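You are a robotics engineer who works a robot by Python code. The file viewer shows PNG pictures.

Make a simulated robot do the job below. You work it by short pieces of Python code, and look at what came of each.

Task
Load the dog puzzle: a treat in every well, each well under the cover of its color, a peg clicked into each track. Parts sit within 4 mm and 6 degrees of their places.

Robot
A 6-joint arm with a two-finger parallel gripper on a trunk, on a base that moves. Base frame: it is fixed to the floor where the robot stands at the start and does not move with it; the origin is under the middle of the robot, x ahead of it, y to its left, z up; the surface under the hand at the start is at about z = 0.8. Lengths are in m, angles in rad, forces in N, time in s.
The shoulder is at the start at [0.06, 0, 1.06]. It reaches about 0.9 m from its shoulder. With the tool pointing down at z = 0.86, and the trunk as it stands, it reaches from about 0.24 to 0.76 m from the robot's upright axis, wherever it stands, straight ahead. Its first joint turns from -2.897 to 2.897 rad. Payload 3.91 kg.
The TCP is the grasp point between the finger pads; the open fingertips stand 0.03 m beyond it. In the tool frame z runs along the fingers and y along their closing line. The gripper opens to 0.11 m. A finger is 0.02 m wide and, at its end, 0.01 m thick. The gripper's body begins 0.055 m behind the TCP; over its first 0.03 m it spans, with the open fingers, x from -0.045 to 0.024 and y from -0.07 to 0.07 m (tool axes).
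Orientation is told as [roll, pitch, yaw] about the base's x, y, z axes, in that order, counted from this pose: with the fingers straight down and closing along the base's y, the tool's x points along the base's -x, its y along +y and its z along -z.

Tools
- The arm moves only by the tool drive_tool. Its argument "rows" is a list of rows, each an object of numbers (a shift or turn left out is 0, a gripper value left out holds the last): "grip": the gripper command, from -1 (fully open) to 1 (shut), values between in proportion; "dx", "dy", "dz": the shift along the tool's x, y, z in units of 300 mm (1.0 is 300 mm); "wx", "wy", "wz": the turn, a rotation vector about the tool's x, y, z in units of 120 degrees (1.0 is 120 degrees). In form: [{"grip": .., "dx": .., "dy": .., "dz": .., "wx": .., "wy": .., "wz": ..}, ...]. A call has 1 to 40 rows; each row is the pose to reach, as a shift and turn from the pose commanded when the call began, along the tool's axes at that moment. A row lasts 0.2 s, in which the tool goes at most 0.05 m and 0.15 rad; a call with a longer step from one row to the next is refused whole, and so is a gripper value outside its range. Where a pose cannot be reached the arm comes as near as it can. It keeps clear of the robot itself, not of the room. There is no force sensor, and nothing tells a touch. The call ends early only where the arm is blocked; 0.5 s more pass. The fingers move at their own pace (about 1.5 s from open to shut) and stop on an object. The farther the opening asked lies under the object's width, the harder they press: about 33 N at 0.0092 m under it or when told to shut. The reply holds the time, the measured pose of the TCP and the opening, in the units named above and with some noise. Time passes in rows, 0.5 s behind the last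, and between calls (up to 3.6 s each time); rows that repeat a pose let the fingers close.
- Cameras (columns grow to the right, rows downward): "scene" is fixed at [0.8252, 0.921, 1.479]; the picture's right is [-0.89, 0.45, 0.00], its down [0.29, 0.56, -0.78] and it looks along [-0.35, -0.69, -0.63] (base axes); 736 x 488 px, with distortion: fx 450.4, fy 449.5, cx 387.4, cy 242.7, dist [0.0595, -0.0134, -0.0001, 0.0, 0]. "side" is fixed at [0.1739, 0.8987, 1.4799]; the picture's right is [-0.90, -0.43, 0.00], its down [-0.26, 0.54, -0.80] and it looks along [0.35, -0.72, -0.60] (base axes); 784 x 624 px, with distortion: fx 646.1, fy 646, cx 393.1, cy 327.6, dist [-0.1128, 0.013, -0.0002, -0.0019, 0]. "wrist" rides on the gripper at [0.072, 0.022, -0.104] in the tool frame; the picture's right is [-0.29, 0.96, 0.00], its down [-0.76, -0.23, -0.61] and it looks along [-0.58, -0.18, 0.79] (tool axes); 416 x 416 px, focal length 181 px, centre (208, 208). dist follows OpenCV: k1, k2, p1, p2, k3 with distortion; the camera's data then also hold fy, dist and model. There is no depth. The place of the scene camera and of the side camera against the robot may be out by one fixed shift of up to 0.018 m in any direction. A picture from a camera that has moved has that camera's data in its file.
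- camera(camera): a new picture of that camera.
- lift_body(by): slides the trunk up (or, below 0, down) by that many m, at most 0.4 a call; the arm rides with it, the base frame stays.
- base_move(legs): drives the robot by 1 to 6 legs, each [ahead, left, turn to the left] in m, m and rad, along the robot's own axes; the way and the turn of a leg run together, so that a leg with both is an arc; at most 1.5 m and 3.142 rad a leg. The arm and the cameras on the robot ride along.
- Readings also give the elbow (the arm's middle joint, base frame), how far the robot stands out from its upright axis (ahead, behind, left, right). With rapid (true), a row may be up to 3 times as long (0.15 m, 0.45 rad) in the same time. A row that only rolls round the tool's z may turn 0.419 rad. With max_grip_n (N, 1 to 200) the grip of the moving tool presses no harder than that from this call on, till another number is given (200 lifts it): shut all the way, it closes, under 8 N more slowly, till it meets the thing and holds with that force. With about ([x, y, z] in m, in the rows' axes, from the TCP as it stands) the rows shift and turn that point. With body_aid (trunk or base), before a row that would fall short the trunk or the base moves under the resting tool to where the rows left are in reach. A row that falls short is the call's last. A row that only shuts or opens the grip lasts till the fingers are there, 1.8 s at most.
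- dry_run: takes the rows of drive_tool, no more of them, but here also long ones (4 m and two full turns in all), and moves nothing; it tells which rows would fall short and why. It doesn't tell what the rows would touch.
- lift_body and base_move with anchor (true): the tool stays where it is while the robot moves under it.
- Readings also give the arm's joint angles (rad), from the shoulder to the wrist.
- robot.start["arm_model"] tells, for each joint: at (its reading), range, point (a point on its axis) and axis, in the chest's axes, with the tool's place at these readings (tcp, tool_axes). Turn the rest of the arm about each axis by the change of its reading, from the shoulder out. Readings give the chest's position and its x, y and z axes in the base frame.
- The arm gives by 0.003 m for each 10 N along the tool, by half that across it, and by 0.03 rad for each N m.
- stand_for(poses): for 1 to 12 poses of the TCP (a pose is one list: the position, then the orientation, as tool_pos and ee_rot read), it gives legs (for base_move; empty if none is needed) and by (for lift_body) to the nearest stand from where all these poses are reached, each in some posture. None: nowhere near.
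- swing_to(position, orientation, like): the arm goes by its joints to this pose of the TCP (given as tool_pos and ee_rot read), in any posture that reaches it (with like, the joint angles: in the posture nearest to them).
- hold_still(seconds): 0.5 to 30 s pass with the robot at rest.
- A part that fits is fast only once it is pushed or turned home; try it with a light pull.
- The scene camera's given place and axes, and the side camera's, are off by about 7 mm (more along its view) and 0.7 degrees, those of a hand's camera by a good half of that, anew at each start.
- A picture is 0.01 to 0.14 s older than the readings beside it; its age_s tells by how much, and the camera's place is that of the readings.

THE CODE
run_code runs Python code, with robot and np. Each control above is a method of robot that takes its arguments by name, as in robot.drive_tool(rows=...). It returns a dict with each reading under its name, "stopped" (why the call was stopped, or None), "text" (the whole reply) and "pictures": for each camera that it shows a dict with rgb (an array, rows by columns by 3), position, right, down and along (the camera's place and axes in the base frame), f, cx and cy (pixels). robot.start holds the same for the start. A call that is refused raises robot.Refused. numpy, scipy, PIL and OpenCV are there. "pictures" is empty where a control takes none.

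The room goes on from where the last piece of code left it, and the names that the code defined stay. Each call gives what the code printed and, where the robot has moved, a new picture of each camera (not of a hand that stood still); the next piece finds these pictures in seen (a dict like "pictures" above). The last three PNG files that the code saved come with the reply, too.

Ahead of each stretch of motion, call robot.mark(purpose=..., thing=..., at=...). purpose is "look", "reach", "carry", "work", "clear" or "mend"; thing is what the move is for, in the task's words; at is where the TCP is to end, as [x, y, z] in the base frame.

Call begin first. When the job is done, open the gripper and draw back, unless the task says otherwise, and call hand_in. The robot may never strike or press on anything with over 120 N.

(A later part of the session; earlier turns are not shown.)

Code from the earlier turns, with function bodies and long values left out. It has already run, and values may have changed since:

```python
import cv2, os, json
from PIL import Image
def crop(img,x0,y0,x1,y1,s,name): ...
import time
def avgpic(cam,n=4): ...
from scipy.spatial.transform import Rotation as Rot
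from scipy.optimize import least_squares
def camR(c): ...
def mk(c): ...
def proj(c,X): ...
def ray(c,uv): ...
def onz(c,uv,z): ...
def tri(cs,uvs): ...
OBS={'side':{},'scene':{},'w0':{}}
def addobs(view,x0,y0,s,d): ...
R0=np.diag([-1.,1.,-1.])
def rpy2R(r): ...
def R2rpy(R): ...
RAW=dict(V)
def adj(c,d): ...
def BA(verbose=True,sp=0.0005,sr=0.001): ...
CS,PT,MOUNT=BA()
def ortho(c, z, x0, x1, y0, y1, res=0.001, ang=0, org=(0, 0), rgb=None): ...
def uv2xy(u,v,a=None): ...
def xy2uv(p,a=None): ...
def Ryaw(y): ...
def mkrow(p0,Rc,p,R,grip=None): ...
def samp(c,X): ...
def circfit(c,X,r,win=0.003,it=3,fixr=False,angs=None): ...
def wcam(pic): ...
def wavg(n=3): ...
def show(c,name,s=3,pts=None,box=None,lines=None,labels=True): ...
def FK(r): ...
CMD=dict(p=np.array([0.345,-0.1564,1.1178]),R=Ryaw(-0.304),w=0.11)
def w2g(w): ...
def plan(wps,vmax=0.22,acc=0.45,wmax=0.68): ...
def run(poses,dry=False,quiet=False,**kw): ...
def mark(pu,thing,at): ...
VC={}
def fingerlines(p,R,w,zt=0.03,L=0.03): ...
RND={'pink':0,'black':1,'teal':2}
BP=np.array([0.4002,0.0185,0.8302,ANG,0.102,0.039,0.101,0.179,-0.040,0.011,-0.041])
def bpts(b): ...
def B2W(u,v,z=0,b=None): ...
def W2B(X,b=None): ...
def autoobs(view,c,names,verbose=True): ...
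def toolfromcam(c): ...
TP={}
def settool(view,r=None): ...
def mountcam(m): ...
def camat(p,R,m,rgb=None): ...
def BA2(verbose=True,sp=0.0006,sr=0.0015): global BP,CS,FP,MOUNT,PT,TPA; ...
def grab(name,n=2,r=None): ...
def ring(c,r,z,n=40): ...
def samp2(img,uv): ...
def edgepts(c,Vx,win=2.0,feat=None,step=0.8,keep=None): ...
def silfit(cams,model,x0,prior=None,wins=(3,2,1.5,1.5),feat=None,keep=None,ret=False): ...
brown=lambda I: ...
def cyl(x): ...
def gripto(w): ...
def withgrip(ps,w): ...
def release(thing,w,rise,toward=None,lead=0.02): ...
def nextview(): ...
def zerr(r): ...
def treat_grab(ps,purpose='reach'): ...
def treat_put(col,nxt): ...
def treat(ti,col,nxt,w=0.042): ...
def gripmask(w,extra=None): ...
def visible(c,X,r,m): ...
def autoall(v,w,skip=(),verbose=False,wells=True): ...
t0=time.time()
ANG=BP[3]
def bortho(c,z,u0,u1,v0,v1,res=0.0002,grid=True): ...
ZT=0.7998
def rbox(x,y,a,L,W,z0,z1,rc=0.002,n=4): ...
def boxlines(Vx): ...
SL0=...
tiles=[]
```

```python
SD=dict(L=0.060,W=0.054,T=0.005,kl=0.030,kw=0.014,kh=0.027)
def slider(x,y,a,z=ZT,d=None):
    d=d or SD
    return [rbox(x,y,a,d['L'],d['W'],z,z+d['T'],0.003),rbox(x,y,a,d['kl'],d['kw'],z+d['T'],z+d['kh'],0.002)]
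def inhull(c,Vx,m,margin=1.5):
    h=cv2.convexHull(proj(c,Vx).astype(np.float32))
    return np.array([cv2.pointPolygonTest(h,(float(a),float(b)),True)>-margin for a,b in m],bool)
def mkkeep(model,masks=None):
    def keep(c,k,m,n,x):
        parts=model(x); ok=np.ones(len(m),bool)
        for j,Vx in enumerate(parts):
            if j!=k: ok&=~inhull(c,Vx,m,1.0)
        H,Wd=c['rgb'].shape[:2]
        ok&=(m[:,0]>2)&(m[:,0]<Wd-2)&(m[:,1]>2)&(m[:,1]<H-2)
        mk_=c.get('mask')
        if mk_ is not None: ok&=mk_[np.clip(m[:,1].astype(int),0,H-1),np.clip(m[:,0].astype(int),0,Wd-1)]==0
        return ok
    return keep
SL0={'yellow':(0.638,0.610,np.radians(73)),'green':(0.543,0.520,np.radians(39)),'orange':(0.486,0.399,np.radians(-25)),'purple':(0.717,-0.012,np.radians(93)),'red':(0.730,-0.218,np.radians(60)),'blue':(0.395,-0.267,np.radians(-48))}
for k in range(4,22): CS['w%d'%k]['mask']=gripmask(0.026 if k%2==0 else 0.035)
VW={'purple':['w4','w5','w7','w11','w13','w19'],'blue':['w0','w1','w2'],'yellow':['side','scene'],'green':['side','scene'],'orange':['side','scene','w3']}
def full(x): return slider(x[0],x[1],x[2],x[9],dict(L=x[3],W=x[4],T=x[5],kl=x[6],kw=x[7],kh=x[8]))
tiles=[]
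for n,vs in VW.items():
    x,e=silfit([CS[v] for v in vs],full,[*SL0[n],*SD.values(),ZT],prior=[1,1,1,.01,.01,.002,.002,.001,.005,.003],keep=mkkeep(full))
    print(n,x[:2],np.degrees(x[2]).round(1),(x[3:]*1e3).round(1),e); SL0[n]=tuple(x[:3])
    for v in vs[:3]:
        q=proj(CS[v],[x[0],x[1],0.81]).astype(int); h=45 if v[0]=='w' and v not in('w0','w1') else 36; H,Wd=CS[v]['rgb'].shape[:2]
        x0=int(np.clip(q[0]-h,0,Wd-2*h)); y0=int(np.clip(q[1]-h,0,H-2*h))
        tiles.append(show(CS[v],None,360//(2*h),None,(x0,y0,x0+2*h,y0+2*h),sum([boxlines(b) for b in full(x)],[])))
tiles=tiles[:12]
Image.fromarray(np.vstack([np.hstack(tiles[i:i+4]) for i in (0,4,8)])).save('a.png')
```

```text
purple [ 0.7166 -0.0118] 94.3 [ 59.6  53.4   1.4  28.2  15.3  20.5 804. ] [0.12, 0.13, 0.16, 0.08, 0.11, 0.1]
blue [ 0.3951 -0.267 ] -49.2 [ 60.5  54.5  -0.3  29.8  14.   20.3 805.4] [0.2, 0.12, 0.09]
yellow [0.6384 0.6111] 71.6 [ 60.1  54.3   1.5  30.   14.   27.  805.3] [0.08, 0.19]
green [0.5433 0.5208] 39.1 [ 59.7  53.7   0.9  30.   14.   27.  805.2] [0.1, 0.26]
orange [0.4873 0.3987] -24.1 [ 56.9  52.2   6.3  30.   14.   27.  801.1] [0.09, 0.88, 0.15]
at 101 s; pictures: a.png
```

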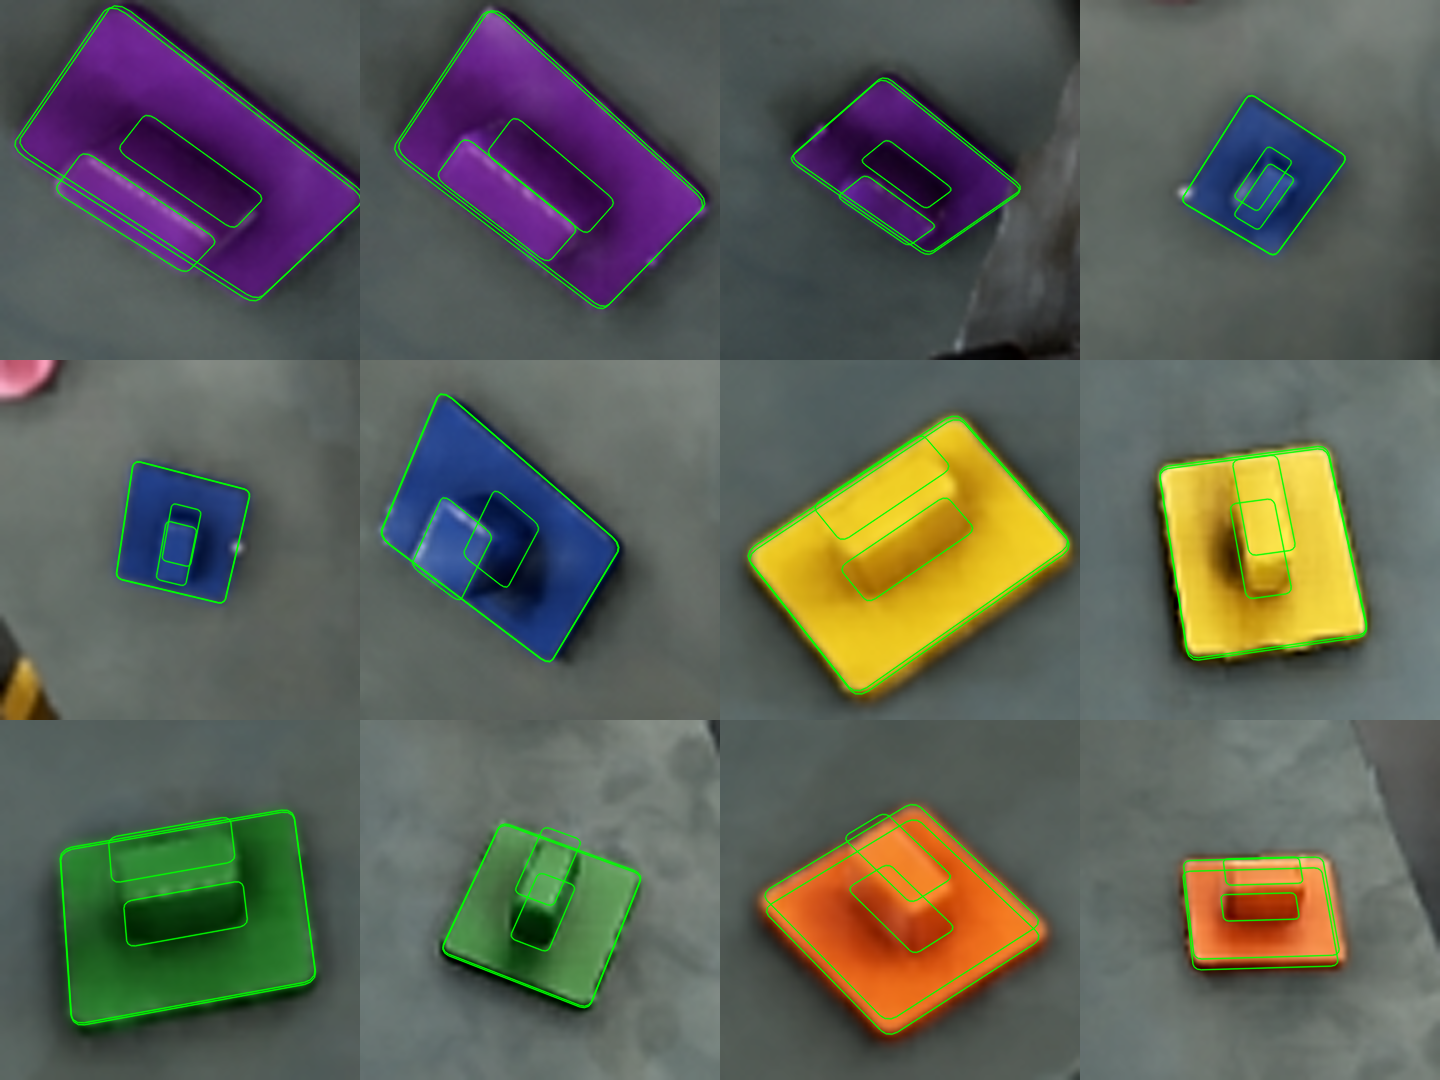

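```python
SD=dict(L=0.060,W=0.054,T=0.0054,kl=0.028,kw=0.014,kh=0.025)
def slider(x,y,a,z=ZT,d=None):
    d=d or SD
    return [rbox(x,y,a,d['L'],d['W'],z+d['T']-0.001,z+d['T'],0.003),rbox(x,y,a,d['kl'],d['kw'],z+d['T'],z+d['kh'],0.002)]
sm=lambda x:slider(*x)
def platekeep(model):
    k0=mkkeep(model)
    return lambda c,k,m,n,x:k0(c,k,m,n,x)&(k==0)
VW['red']=['w9','w1']; SL0['orange']=(0.4865,0.3985,np.radians(-24))
SL={}
for n,vs in VW.items():
    x,e=silfit([CS[v] for v in vs],sm,SL0[n],keep=platekeep(sm)); SL[n]=x
    print(n,x[:2],np.degrees(x[2]).round(1),e)
ZG=0.8428
x=SL['yellow']; g=np.array([x[0],x[1],ZG])
ps=plan([dict(p=(g[0],g[1],0.905),yaw=x[2],w=0.036,b=(0.06,0.03)),dict(p=g,v=0.08)])
print(run(ps,dry=True))
mark('reach','yellow cover',g); r=run(ps)
c=grab('s0'); c['mask']=gripmask(0.036)
y,e=silfit([c],sm,x,keep=platekeep(sm)); print(y[:2],np.degrees(y[2]),e)
show(c,'a.png',6,None,(130,110,300,250),sum([boxlines(b) for b in sm(y)],[]))
```

```text
purple [ 0.7167 -0.0118] 94.3 [0.11, 0.14, 0.14, 0.1, 0.1, 0.08]
blue [ 0.3952 -0.2673] -49.2 [0.23, 0.13, 0.09]
yellow [0.6387 0.6106] 71.6 [0.19, 0.45]
green [0.5437 0.5203] 39.1 [0.13, 0.3]
orange [0.4866 0.3992] -24.2 [0.25, 0.53, 0.56]
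red [ 0.73 -0.22] 59.0 [0.17, 0.19]
every row is in reach
t 104.7 n 18 cmd [0.6387 0.6106 0.8428] err mm [-0.2  0.6 -1.4] fk [-0.   0.2 -1.2] rot mrad [0. 1. 2.] w 0.0351 chest z 1.0598 stopped None
s0 tool-cmd mm [-0.2  0.5 -1.3] mrad [-0.2  2.4  1.4]
[0.6376 0.6115] 71.32732940567789 [0.09]
at 105 s; pictures: scene, wrist, side, a.png
```

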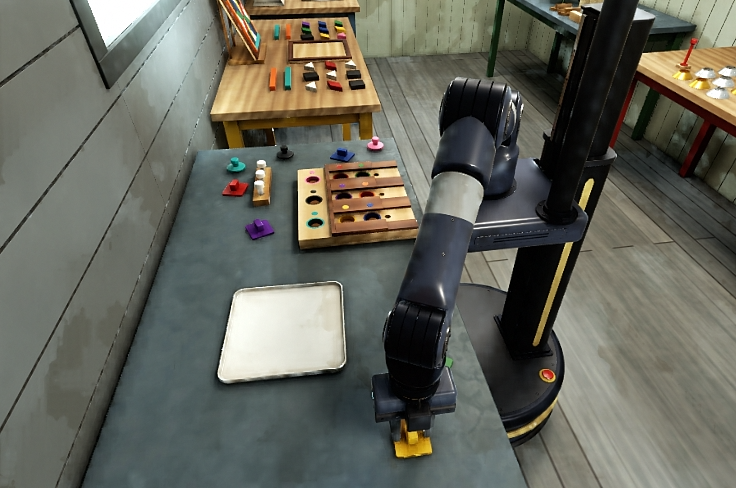

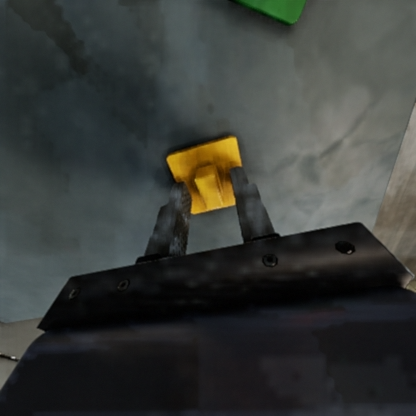

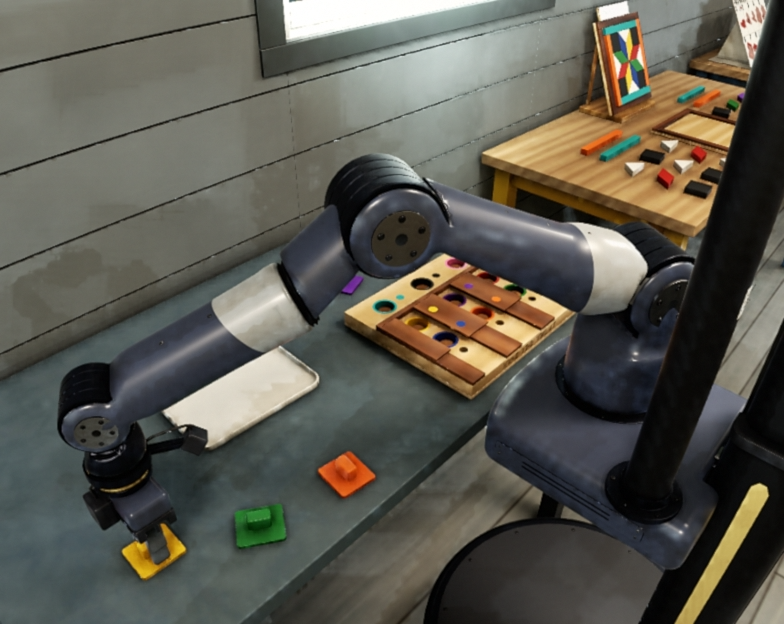

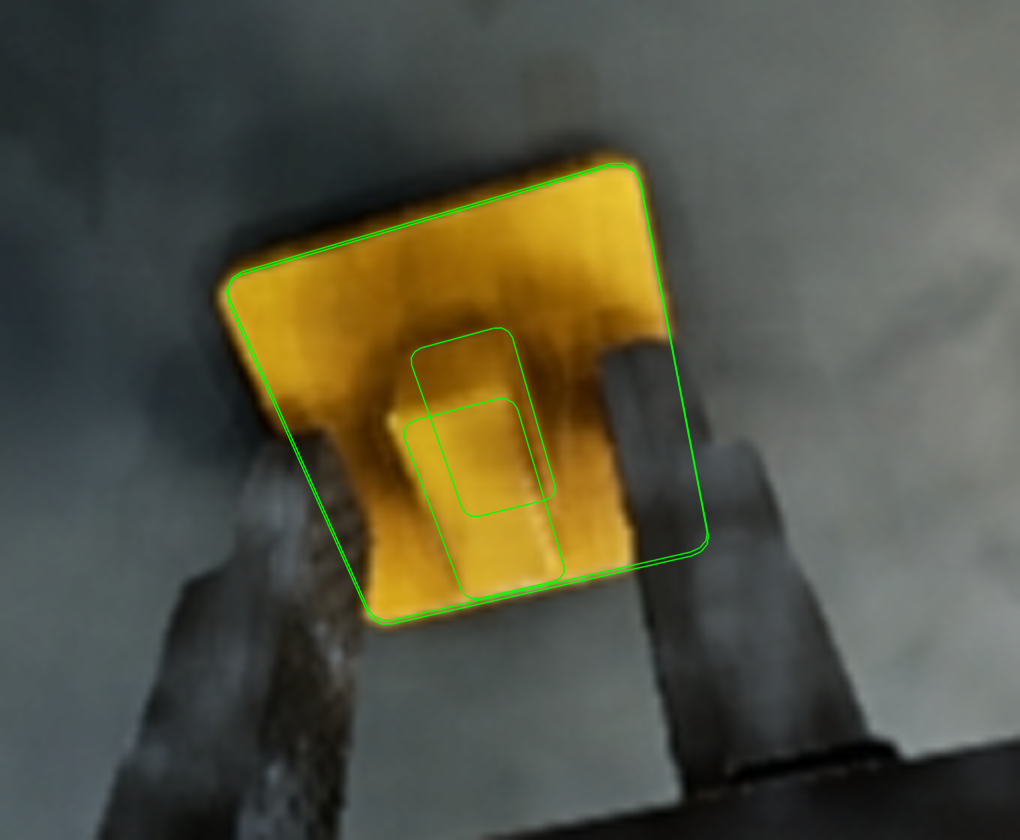

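```python
r=run([gripto(0.009)])
G=avgpic('wrist',1)
assert 0.011<r['width']<0.018
g=CMD['p'].copy(); e=B2W(-0.029,BP[4]); e[2]=0.892
ps=plan([dict(p=(g[0],g[1],0.91),b=(0.05,0.06)),dict(p=B2W(-0.025,0.13,0.91-BP[2]),yaw=ANG,b=(0.03,0.015),v=0.2),dict(p=e,v=0.08)])
print(run(ps,dry=True),len(ps))
assert 'every' in run(ps,dry=True)
mark('carry','yellow cover',e); r=run(ps)
vn,c=nextview()
show(c,'a.png',4,PT,(40,0,380,260))
```

```text
t 105.5 n 1 cmd [0.6387 0.6106 0.8428] err mm [ 0.2  0.4 -1.6] fk [-0.1  0.1 -2. ] rot mrad [-2.  2. -0.] w 0.015 chest z 1.0597 stopped None
every row is in reach 19
t 109.8 n 19 cmd [0.4015 0.1199 0.892 ] err mm [-0.8 -0.1 -0.5] fk [-1.1  2.2 -0.9] rot mrad [-5.  1.  1.] w 0.015 chest z 1.0592 stopped None
w22 tool-cmd mm [-0.   0.3  0.2] mrad [-4.5  1.5  1.6]
at 110 s; pictures: scene, wrist, side, a.png
```

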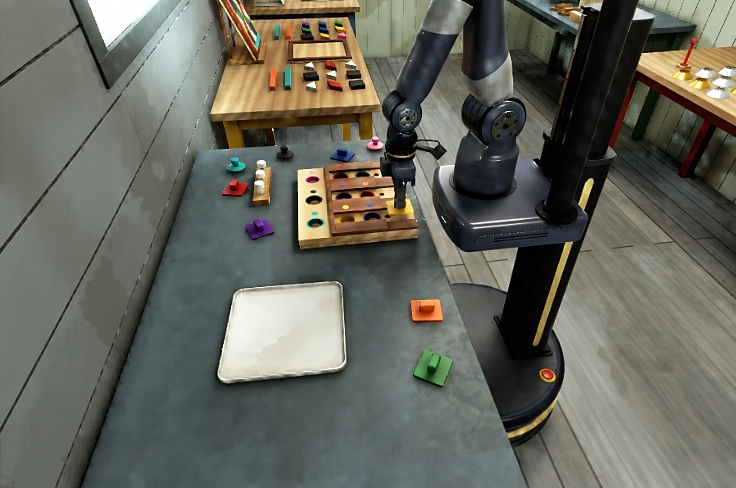

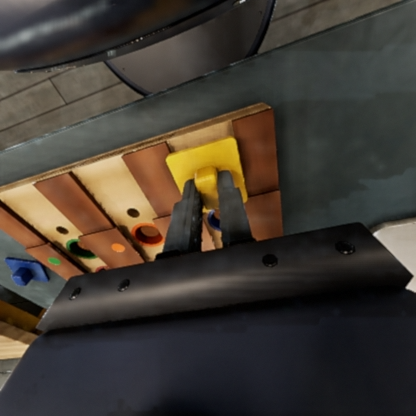

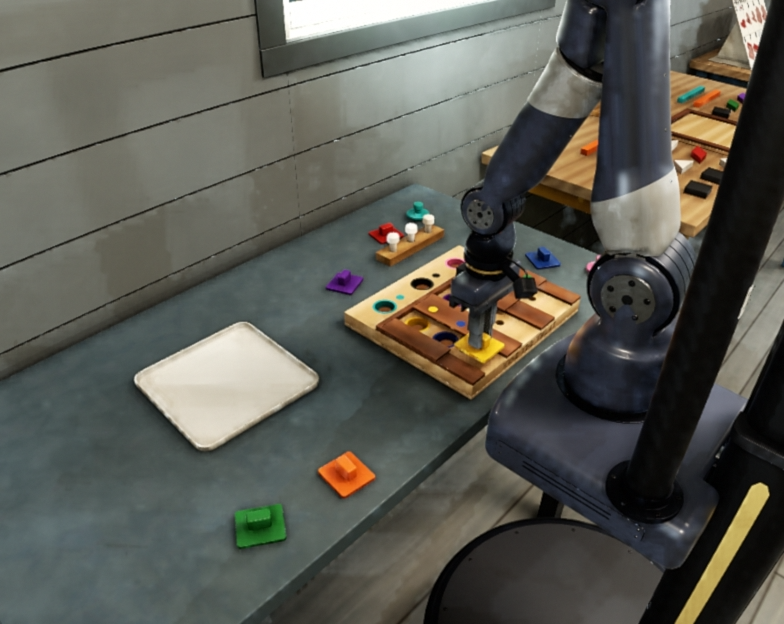

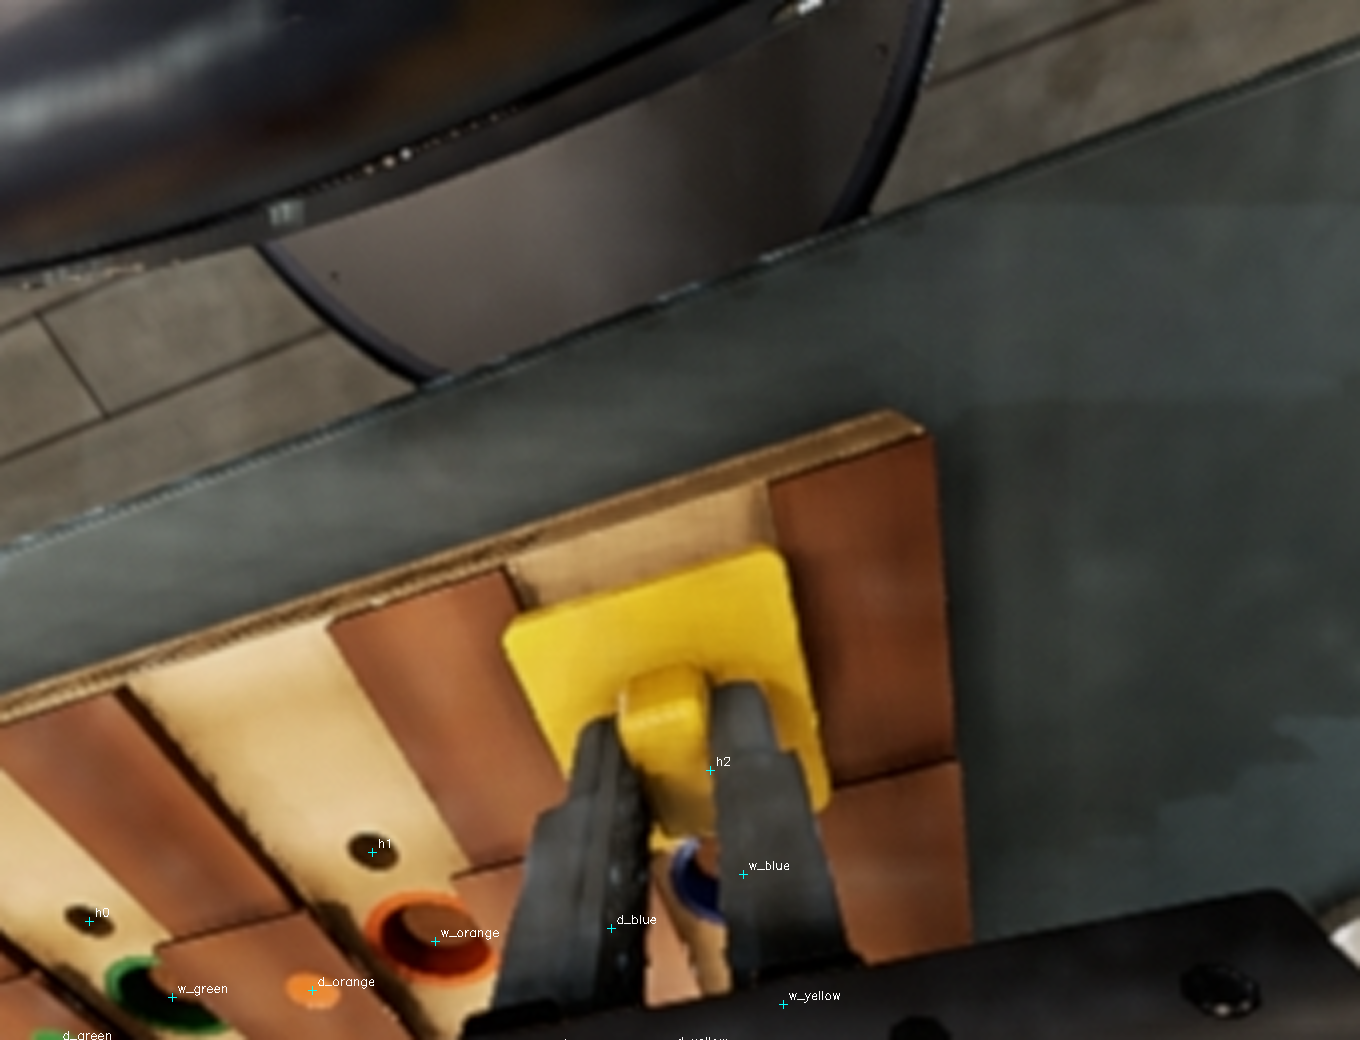

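```python
SD.update(kl=0.030,kw=0.016,kh=0.0245)
def handcam(rgb,w): 
    c=camat(np.zeros(3),R0,MOUNT,rgb); c['mask']=gripmask(w); return c
def inhand_slider(rgb,z0=-0.042,free=False):
    hc=handcam(rgb,0.015)
    m=lambda x:slider(x[0],x[1],x[2],x[3])
    x,e=silfit([hc],m,[0,0,0,z0],prior=[1,1,1,0.003 if free else 0.0002],keep=platekeep(m))
    return x,e,show(hc,None,5,None,(140,110,280,230),sum([boxlines(b) for b in m(x)],[]))
def locate(v,w,skip=(),extra=None,wells=True,verbose=True):
    """refine the tool pose of view v on the board's dots and holes"""
    c=CS[v]; m=gripmask(w); B=bpts(BP)
    if extra is not None: m=m|extra
    ns=[n for n in B if n not in skip and (n[0] in 'dh' or (wells and n[2:] in RND)) and visible(c,B[n],0.024 if n[0]=='w' else 0.010,m)]
    OBS[v]={}; autoobs(v,c,ns,verbose); ns=list(OBS[v])
    def pose(d): return TP[v][0]+d[:3],Rot.from_rotvec(d[3:]).as_matrix()@TP[v][1]
    def f(d):
        r=[d[:3]/0.0005,d[3:]/0.001]
        if ns: r.append(((proj(camat(*pose(d),MOUNT),np.array([B[n] for n in ns]))-np.array([OBS[v][n] for n in ns]))/0.15).ravel())
        return np.concatenate(r)
    s=least_squares(f,np.zeros(6),loss='soft_l1',f_scale=2,x_scale=0.001); p,R=pose(s.x); TPA[v]=(p,R); CS[v]=camat(p,R,MOUNT,RAW[v]['rgb'])
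    print(v,ns,'tool in board mm',(W2B(p)*1e3).round(1),'true-cmd mm',((p-VC[v]['p'])*1e3).round(1),'mrad',(Rot.from_matrix(R@VC[v]['R'].T).as_rotvec()*1e3).round(1))
    return p,R
def partmask(c,parts):
    m=np.zeros((416,416),np.uint8)
    for Vx in parts: cv2.fillConvexPoly(m,cv2.convexHull((proj(c,Vx)-0.5).round().astype(np.int32)),1)
    return cv2.dilate(m,np.ones((5,5),np.uint8))
def tracklines(i):
    v=(i-1)*BP[4]; L=[]
    for s in (1,-1):
        L.append([B2W(-0.0645,v+s*0.045,0.0069),B2W(-0.0645,v+s*0.0287,0.0069),B2W(0.0083,v+s*0.0287,0.0069)])
        L.append([B2W(0.0083,v+s*0.045,0.0109),B2W(0.0083,v+s*0.0227,0.0109),B2W(0.129,v+s*0.0227,0.0109)])
    L.append([B2W(-0.0645,v+0.0287,0),B2W(-0.0645,v-0.0287,0)])
    return L
x1,e1,i1=inhand_slider(G['rgb'],free=True); x2,e2,i2=inhand_slider(c['rgb'],free=True); x3,e3,i3=inhand_slider(c['rgb'],-0.0413)
print(x1*1e3,e1,x2*1e3,e2,x3*1e3,e3)
Image.fromarray(np.hstack([i1,i2])).save('a.png')
SM=partmask(handcam(None,0.015),slider(0,0,0,-0.042))
p,R=locate(vn,0.015,extra=SM)
show(CS[vn],'b.png',5,None,(40,90,310,260),tracklines(2)+tracklines(1))
```

```text
[ -1.1183   0.163  -13.0158 -38.4332] [0.16] [ -0.8068   0.3139  -7.3047 -38.436 ] [0.14] [ -0.8049   0.3138  -7.2752 -38.4402] [0.14]
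w22 h0 r6.7 e0.16 d(0.2,-0.1); h1 r6.8 e0.07 d(0.1,0.2); d_green r7.3 e0.19 d(0.3,0.0); d_orange r8.2 e0.15 d(0.4,-0.1)
w22 ['h0', 'h1', 'd_green', 'd_orange'] tool in board mm [-29.2 100.   62.3] true-cmd mm [-0.2  0.2  0.1] mrad [-4.5  1.5  1.4]
at 110 s; pictures: a.png, b.png
```

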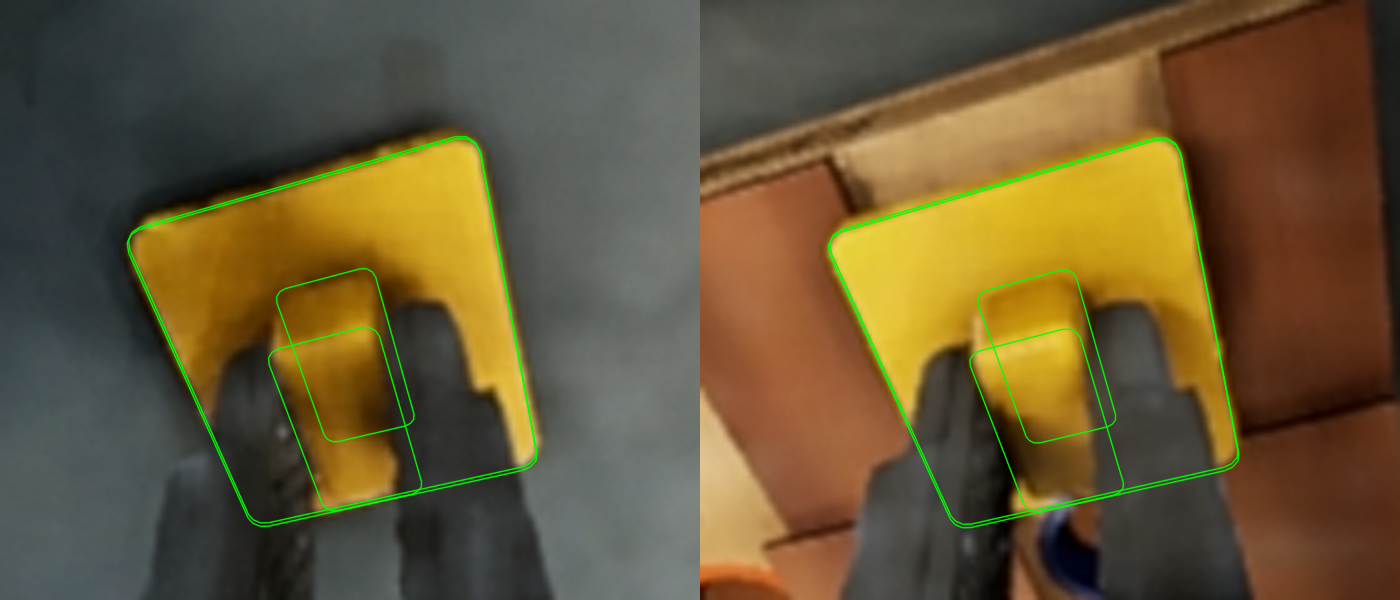

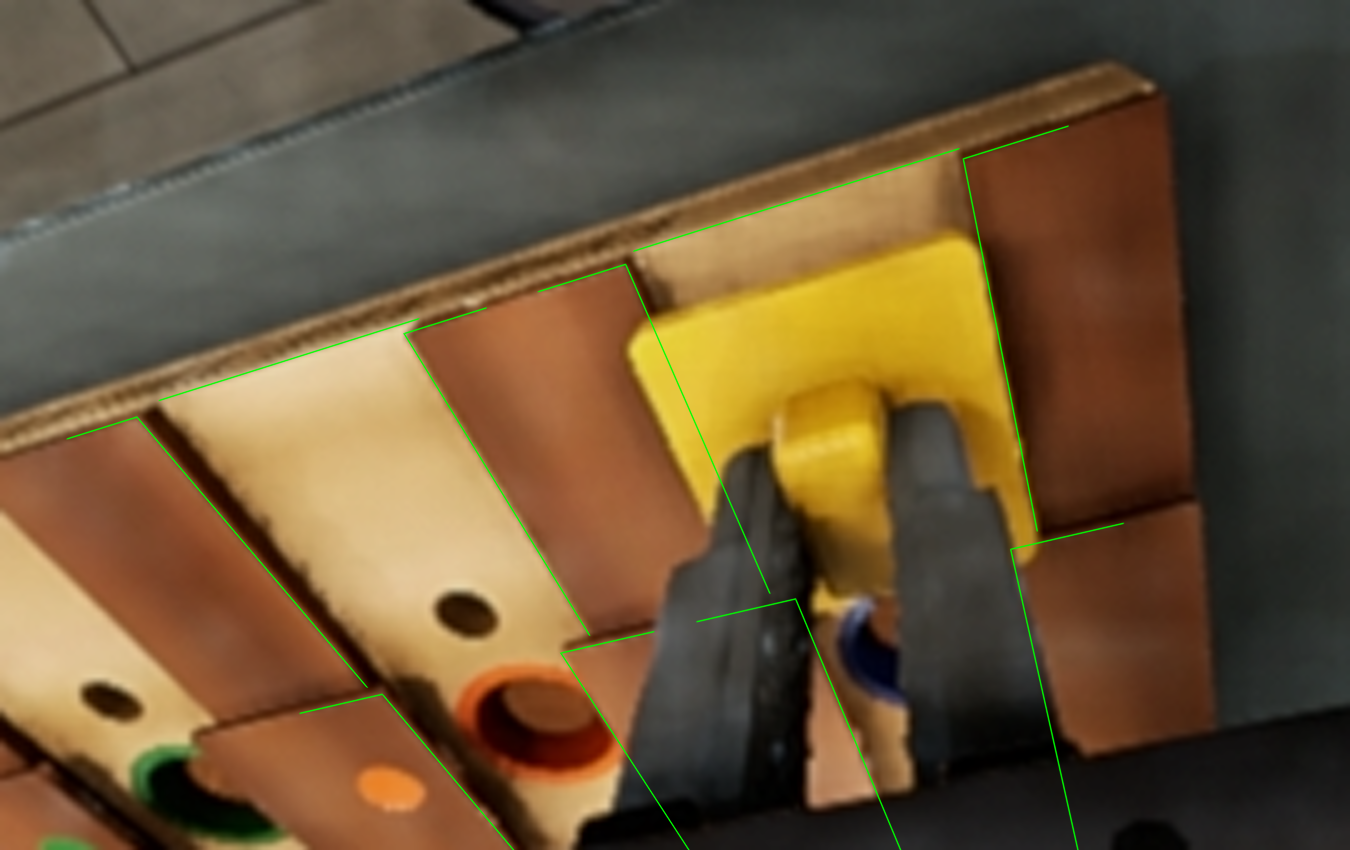

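```python
def fixedcams(n=2):
    return [dict(CS[k],rgb=avgpic(k,n)['rgb']) for k in ['side','scene']]
def fingermask(c,p,R,w):
    m=np.zeros(c['rgb'].shape[:2],np.uint8)
    for sg in (1,-1):
        for (z0,z1,t) in [(0.03,0.008,0.011),(0.011,-0.05,0.018)]:
            Vx=np.array([[x,sg*(w/2+y),z] for x in (-0.0105,0.0105) for y in (0,t) for z in (z0,z1)])
            cv2.fillConvexPoly(m,cv2.convexHull((proj(c,p+Vx@R.T)-0.5).round().astype(np.int32)),1)
    return cv2.dilate(m,np.ones((3,3),np.uint8))
cs,cc=fixedcams()
for k in (cs,cc): k['mask']=fingermask(k,p,R,0.015)
cw=dict(CS[vn],mask=gripmask(0.015))
def m6(x): return [rbox(x[0],x[1],x[2],x[4],x[5],x[3]-x[6],x[3],0.003)]
yel=lambda I:(I[...,0]+I[...,1])/2-I[...,2]*1.3+0.7*(I[...,1]-I[...,0])
x,e=silfit([cs,cc,cw],m6,[p[0],p[1],ANG,p[2]-0.035,0.06,0.054,0.005],keep=mkkeep(m6),feat=yel)
print((x[:2]-p[:2])*1e3,x[2]-ANG,(x[3]-p[2])*1e3,x[4:]*1e3,e)
L=boxlines(m6(x)[0])
a=show(cs,None,12,None,(450,325,510,370),L); b=show(cc,None,12,None,(370,185,430,230),L); 
a1=show(cs,None,12,None,(450,325,510,370)); b1=show(cc,None,12,None,(370,185,430,230))
Image.fromarray(np.vstack([np.hstack([a,b]),np.hstack([a1,b1])])).save('a.png')
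show(CS[vn],'b.png',9,None,(140,90,290,230),L+[[B2W(-0.0645,-0.1,z),B2W(-0.0645,0.16,z)] for z in (-0.03,)])
```

```text
[ 0.2147 -0.3584] -0.0036921652915705705 -36.354283976786306 [59.8634 55.8272  4.3283] [0.12, 0.17, 0.09]
at 110 s; pictures: a.png, b.png
```

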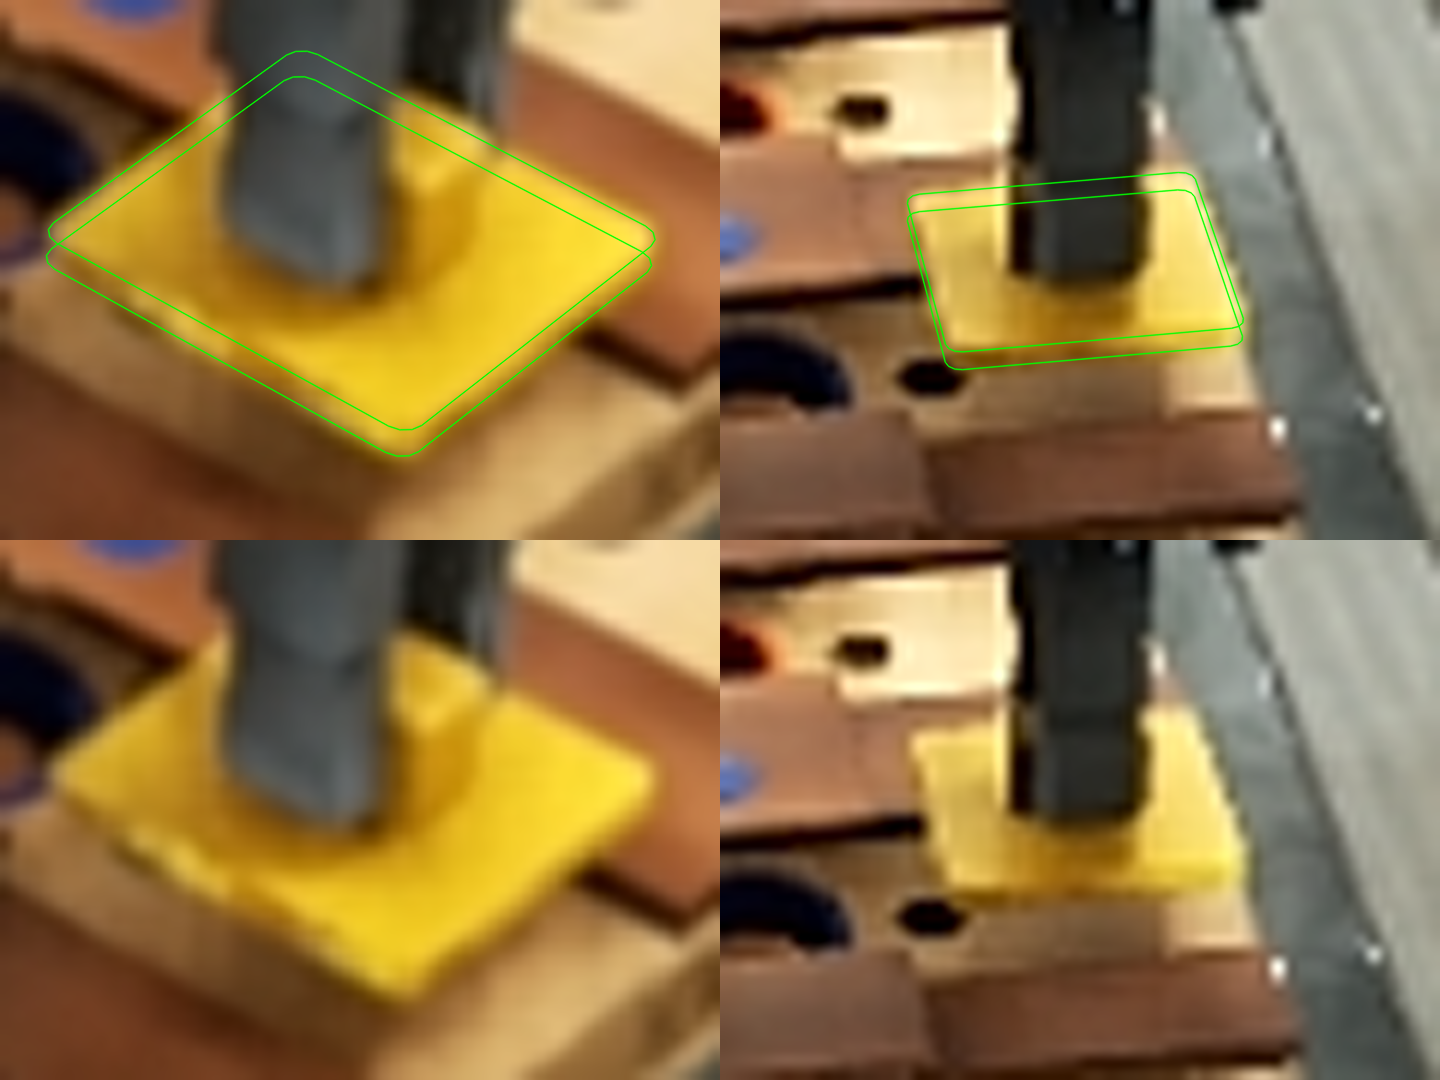

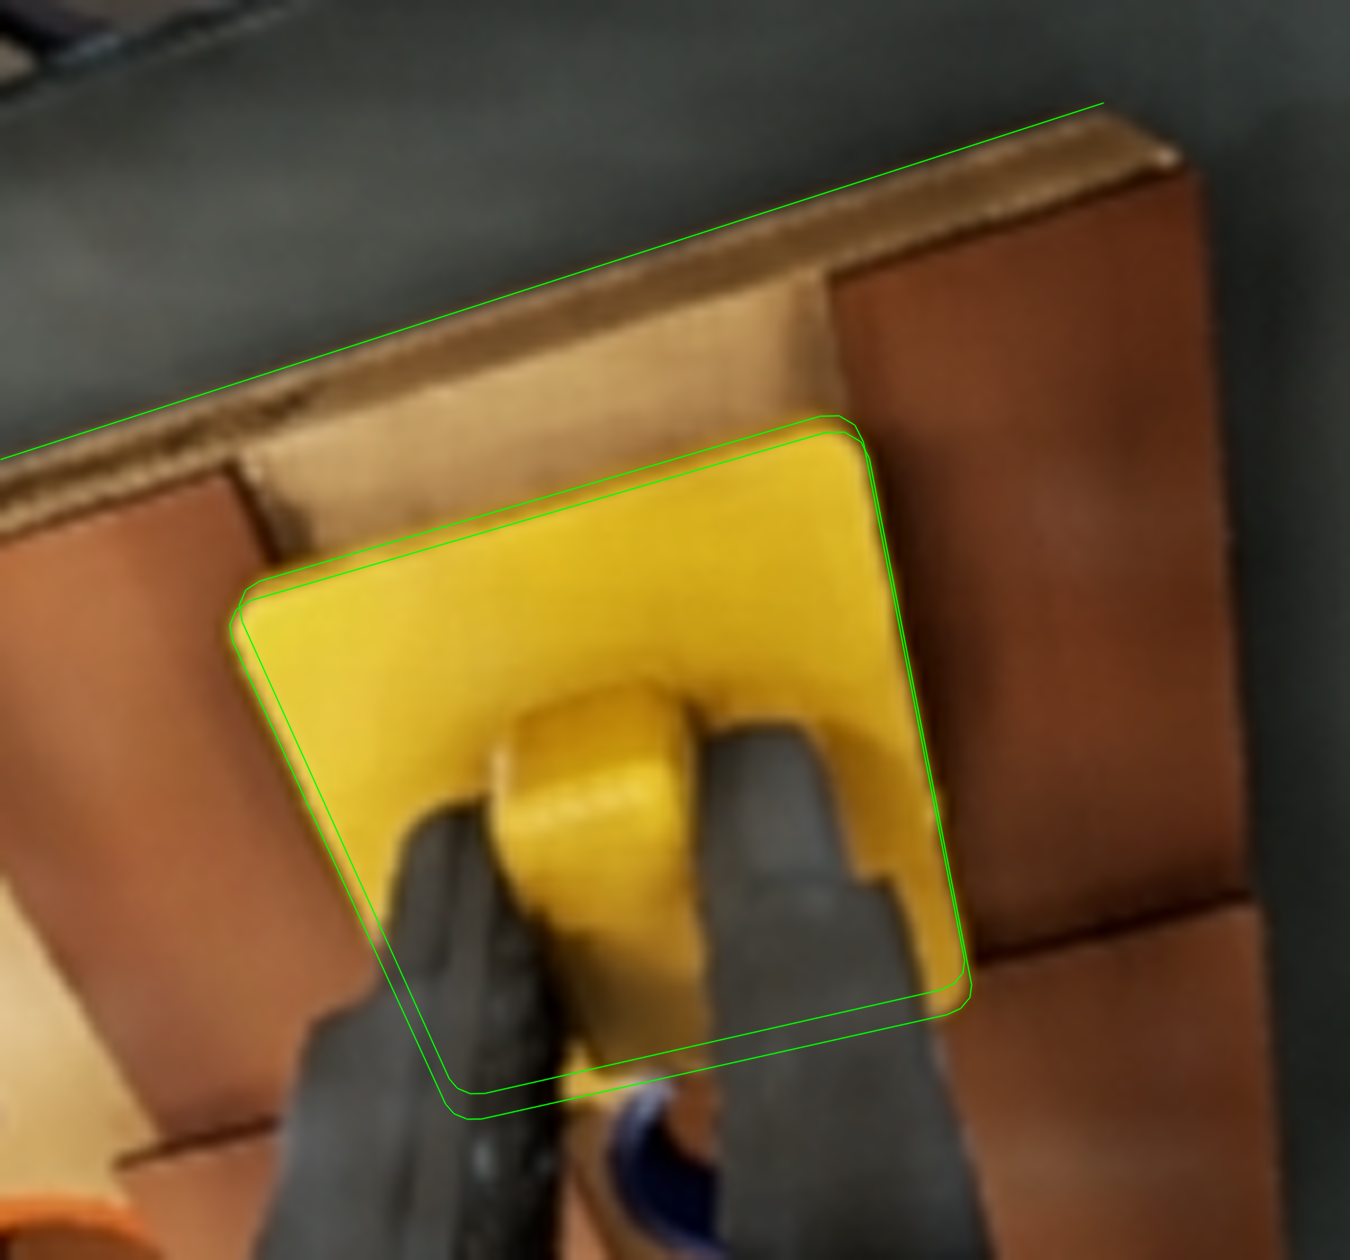

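```python
e=B2W(-0.029,BP[4]); e[2]=0.8706
ps=plan([dict(p=e,yaw=ANG+0.004,v=0.045)])
mark('carry','yellow cover',e); r=run(ps)
vn,c=nextview()
p,R=locate(vn,0.015,extra=SM)
x2,e2,i2=inhand_slider(c['rgb'],free=True); print(x2*1e3)
show(CS[vn],'b.png',7,None,(100,100,300,240))
```

```text
t 110.8 n 3 cmd [0.4015 0.1199 0.8706] err mm [ 0.3 -0.6  0.8] fk [-0.7  1.9 -0.6] rot mrad [-4.  2. -3.] w 0.015 chest z 1.0593 stopped None
w23 tool-cmd mm [0.4 0.3 1. ] mrad [-2.5  2.1 -3.3]
w23 h0 r6.6 e0.15 d(-0.3,-0.4); h1 r6.8 e0.06 d(-0.2,-0.1); d_green r7.5 e0.15 d(-0.3,-0.5)
w23 ['h0', 'h1', 'd_green'] tool in board mm [-28.4 100.4  41.6] true-cmd mm [0.7 0.3 0.8] mrad [-2.3  2.  -3. ]
[ -0.2535   0.1407  -0.2634 -39.4125]
at 111 s; pictures: scene, wrist, side, b.png
```

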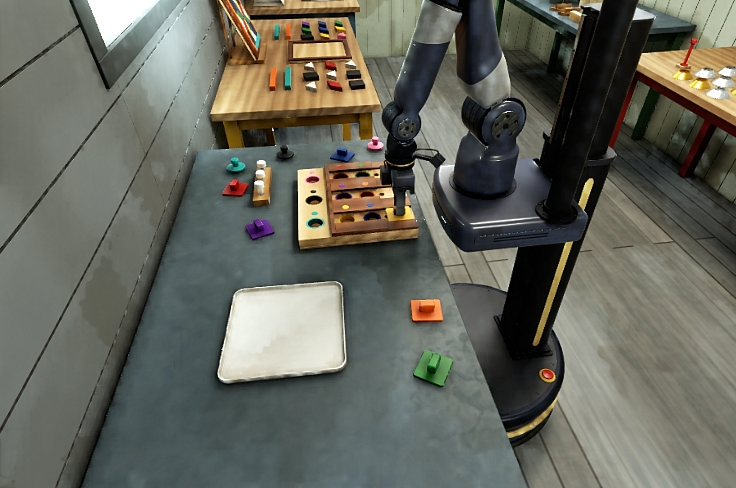

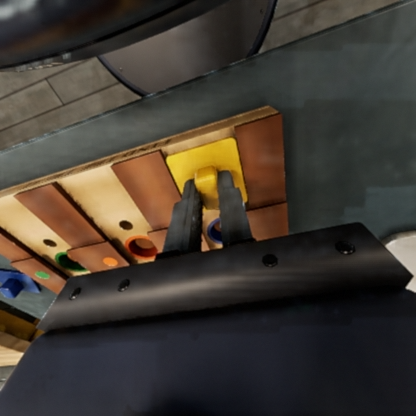

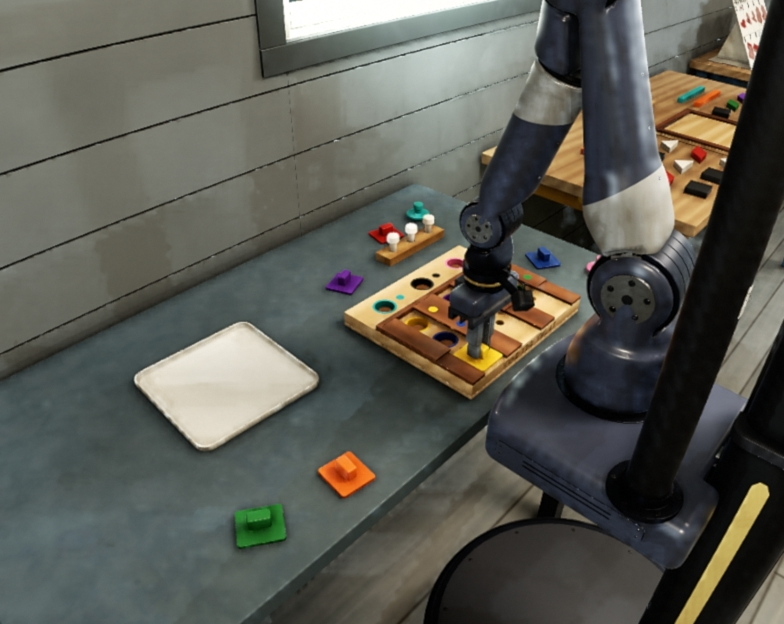

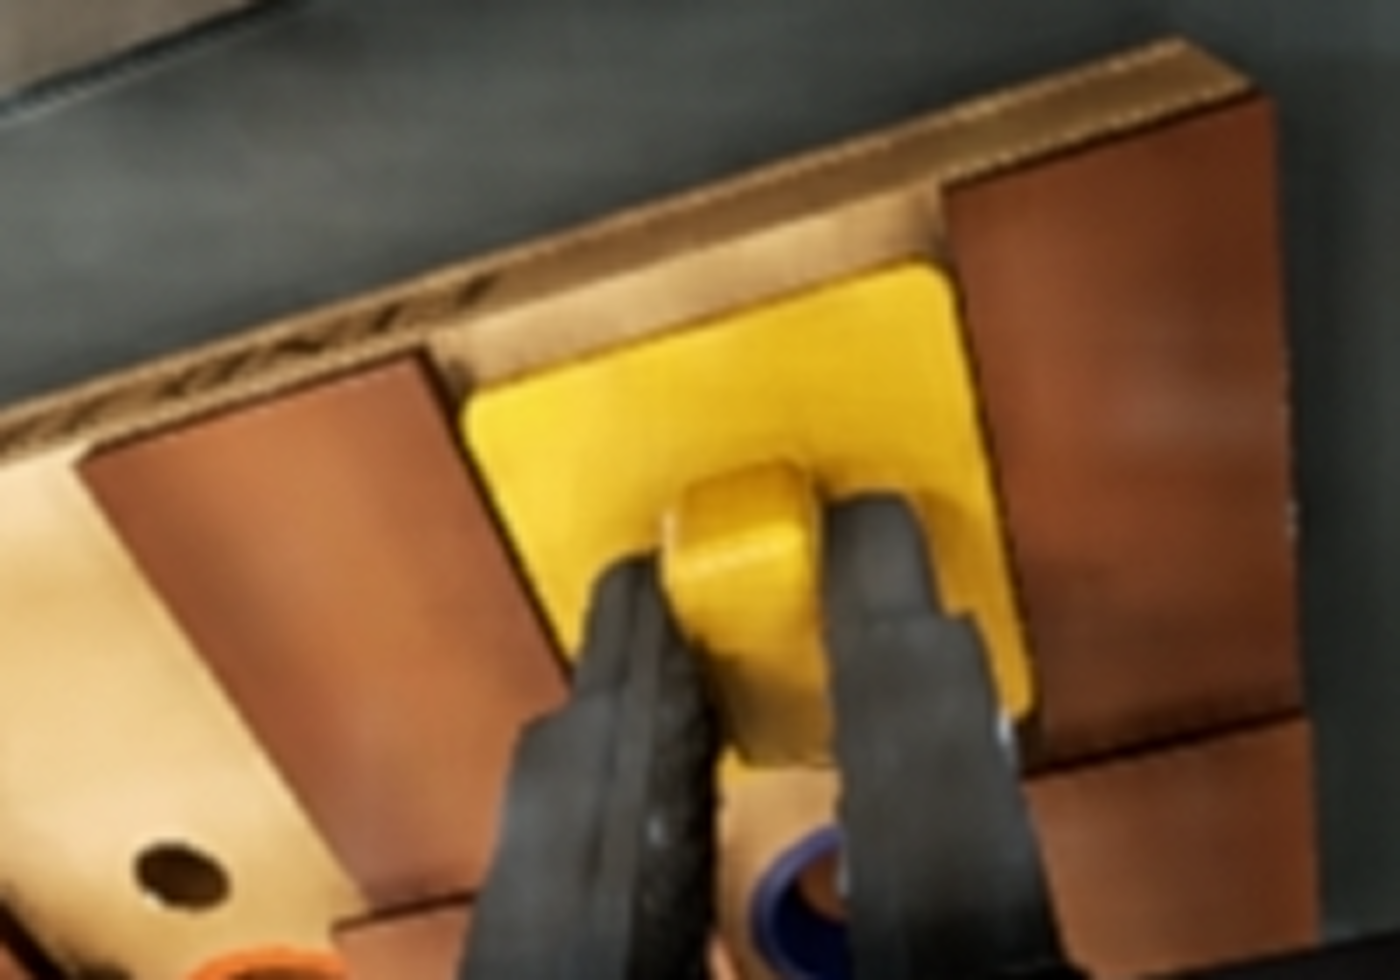

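```python
e=B2W(-0.017,BP[4]-0.0002); e[2]=0.8706
mark('work','yellow cover',B2W(0.099,BP[4],0.0408)); r=run(plan([dict(p=e,yaw=ANG+0.003,v=0.04)]))
vn,c=nextview()
p,R=locate(vn,0.015,extra=SM)
x2,e2,i2=inhand_slider(c['rgb'],free=True); print(x2*1e3)
show(CS[vn],'b.png',7,None,(100,100,300,240))
```

```text
t 111.7 n 2 cmd [0.4128 0.1161 0.8706] err mm [ 0.7 -0.2 -0.4] fk [-1.2  1.6 -0.4] rot mrad [-2. -0. -4.] w 0.015 chest z 1.0592 stopped None
w24 tool-cmd mm [0.1 0.3 0.2] mrad [-2.5 -0.4 -3.6]
w24 h0 r6.7 e0.15 d(0.1,1.7); h1 r6.8 e0.09 d(0.0,1.2); d_green r7.3 e0.16 d(-0.3,2.3); d_orange r8.0 e0.18 d(-0.1,1.1)
w24 ['h0', 'h1', 'd_green', 'd_orange'] tool in board mm [-17.1  99.5  41.5] true-cmd mm [-0.1 -0.2  0.7] mrad [-3.1 -0.1 -3.1]
[ -0.3007   0.364   -0.8578 -39.2203]
at 112 s; pictures: scene, wrist, side, b.png
```

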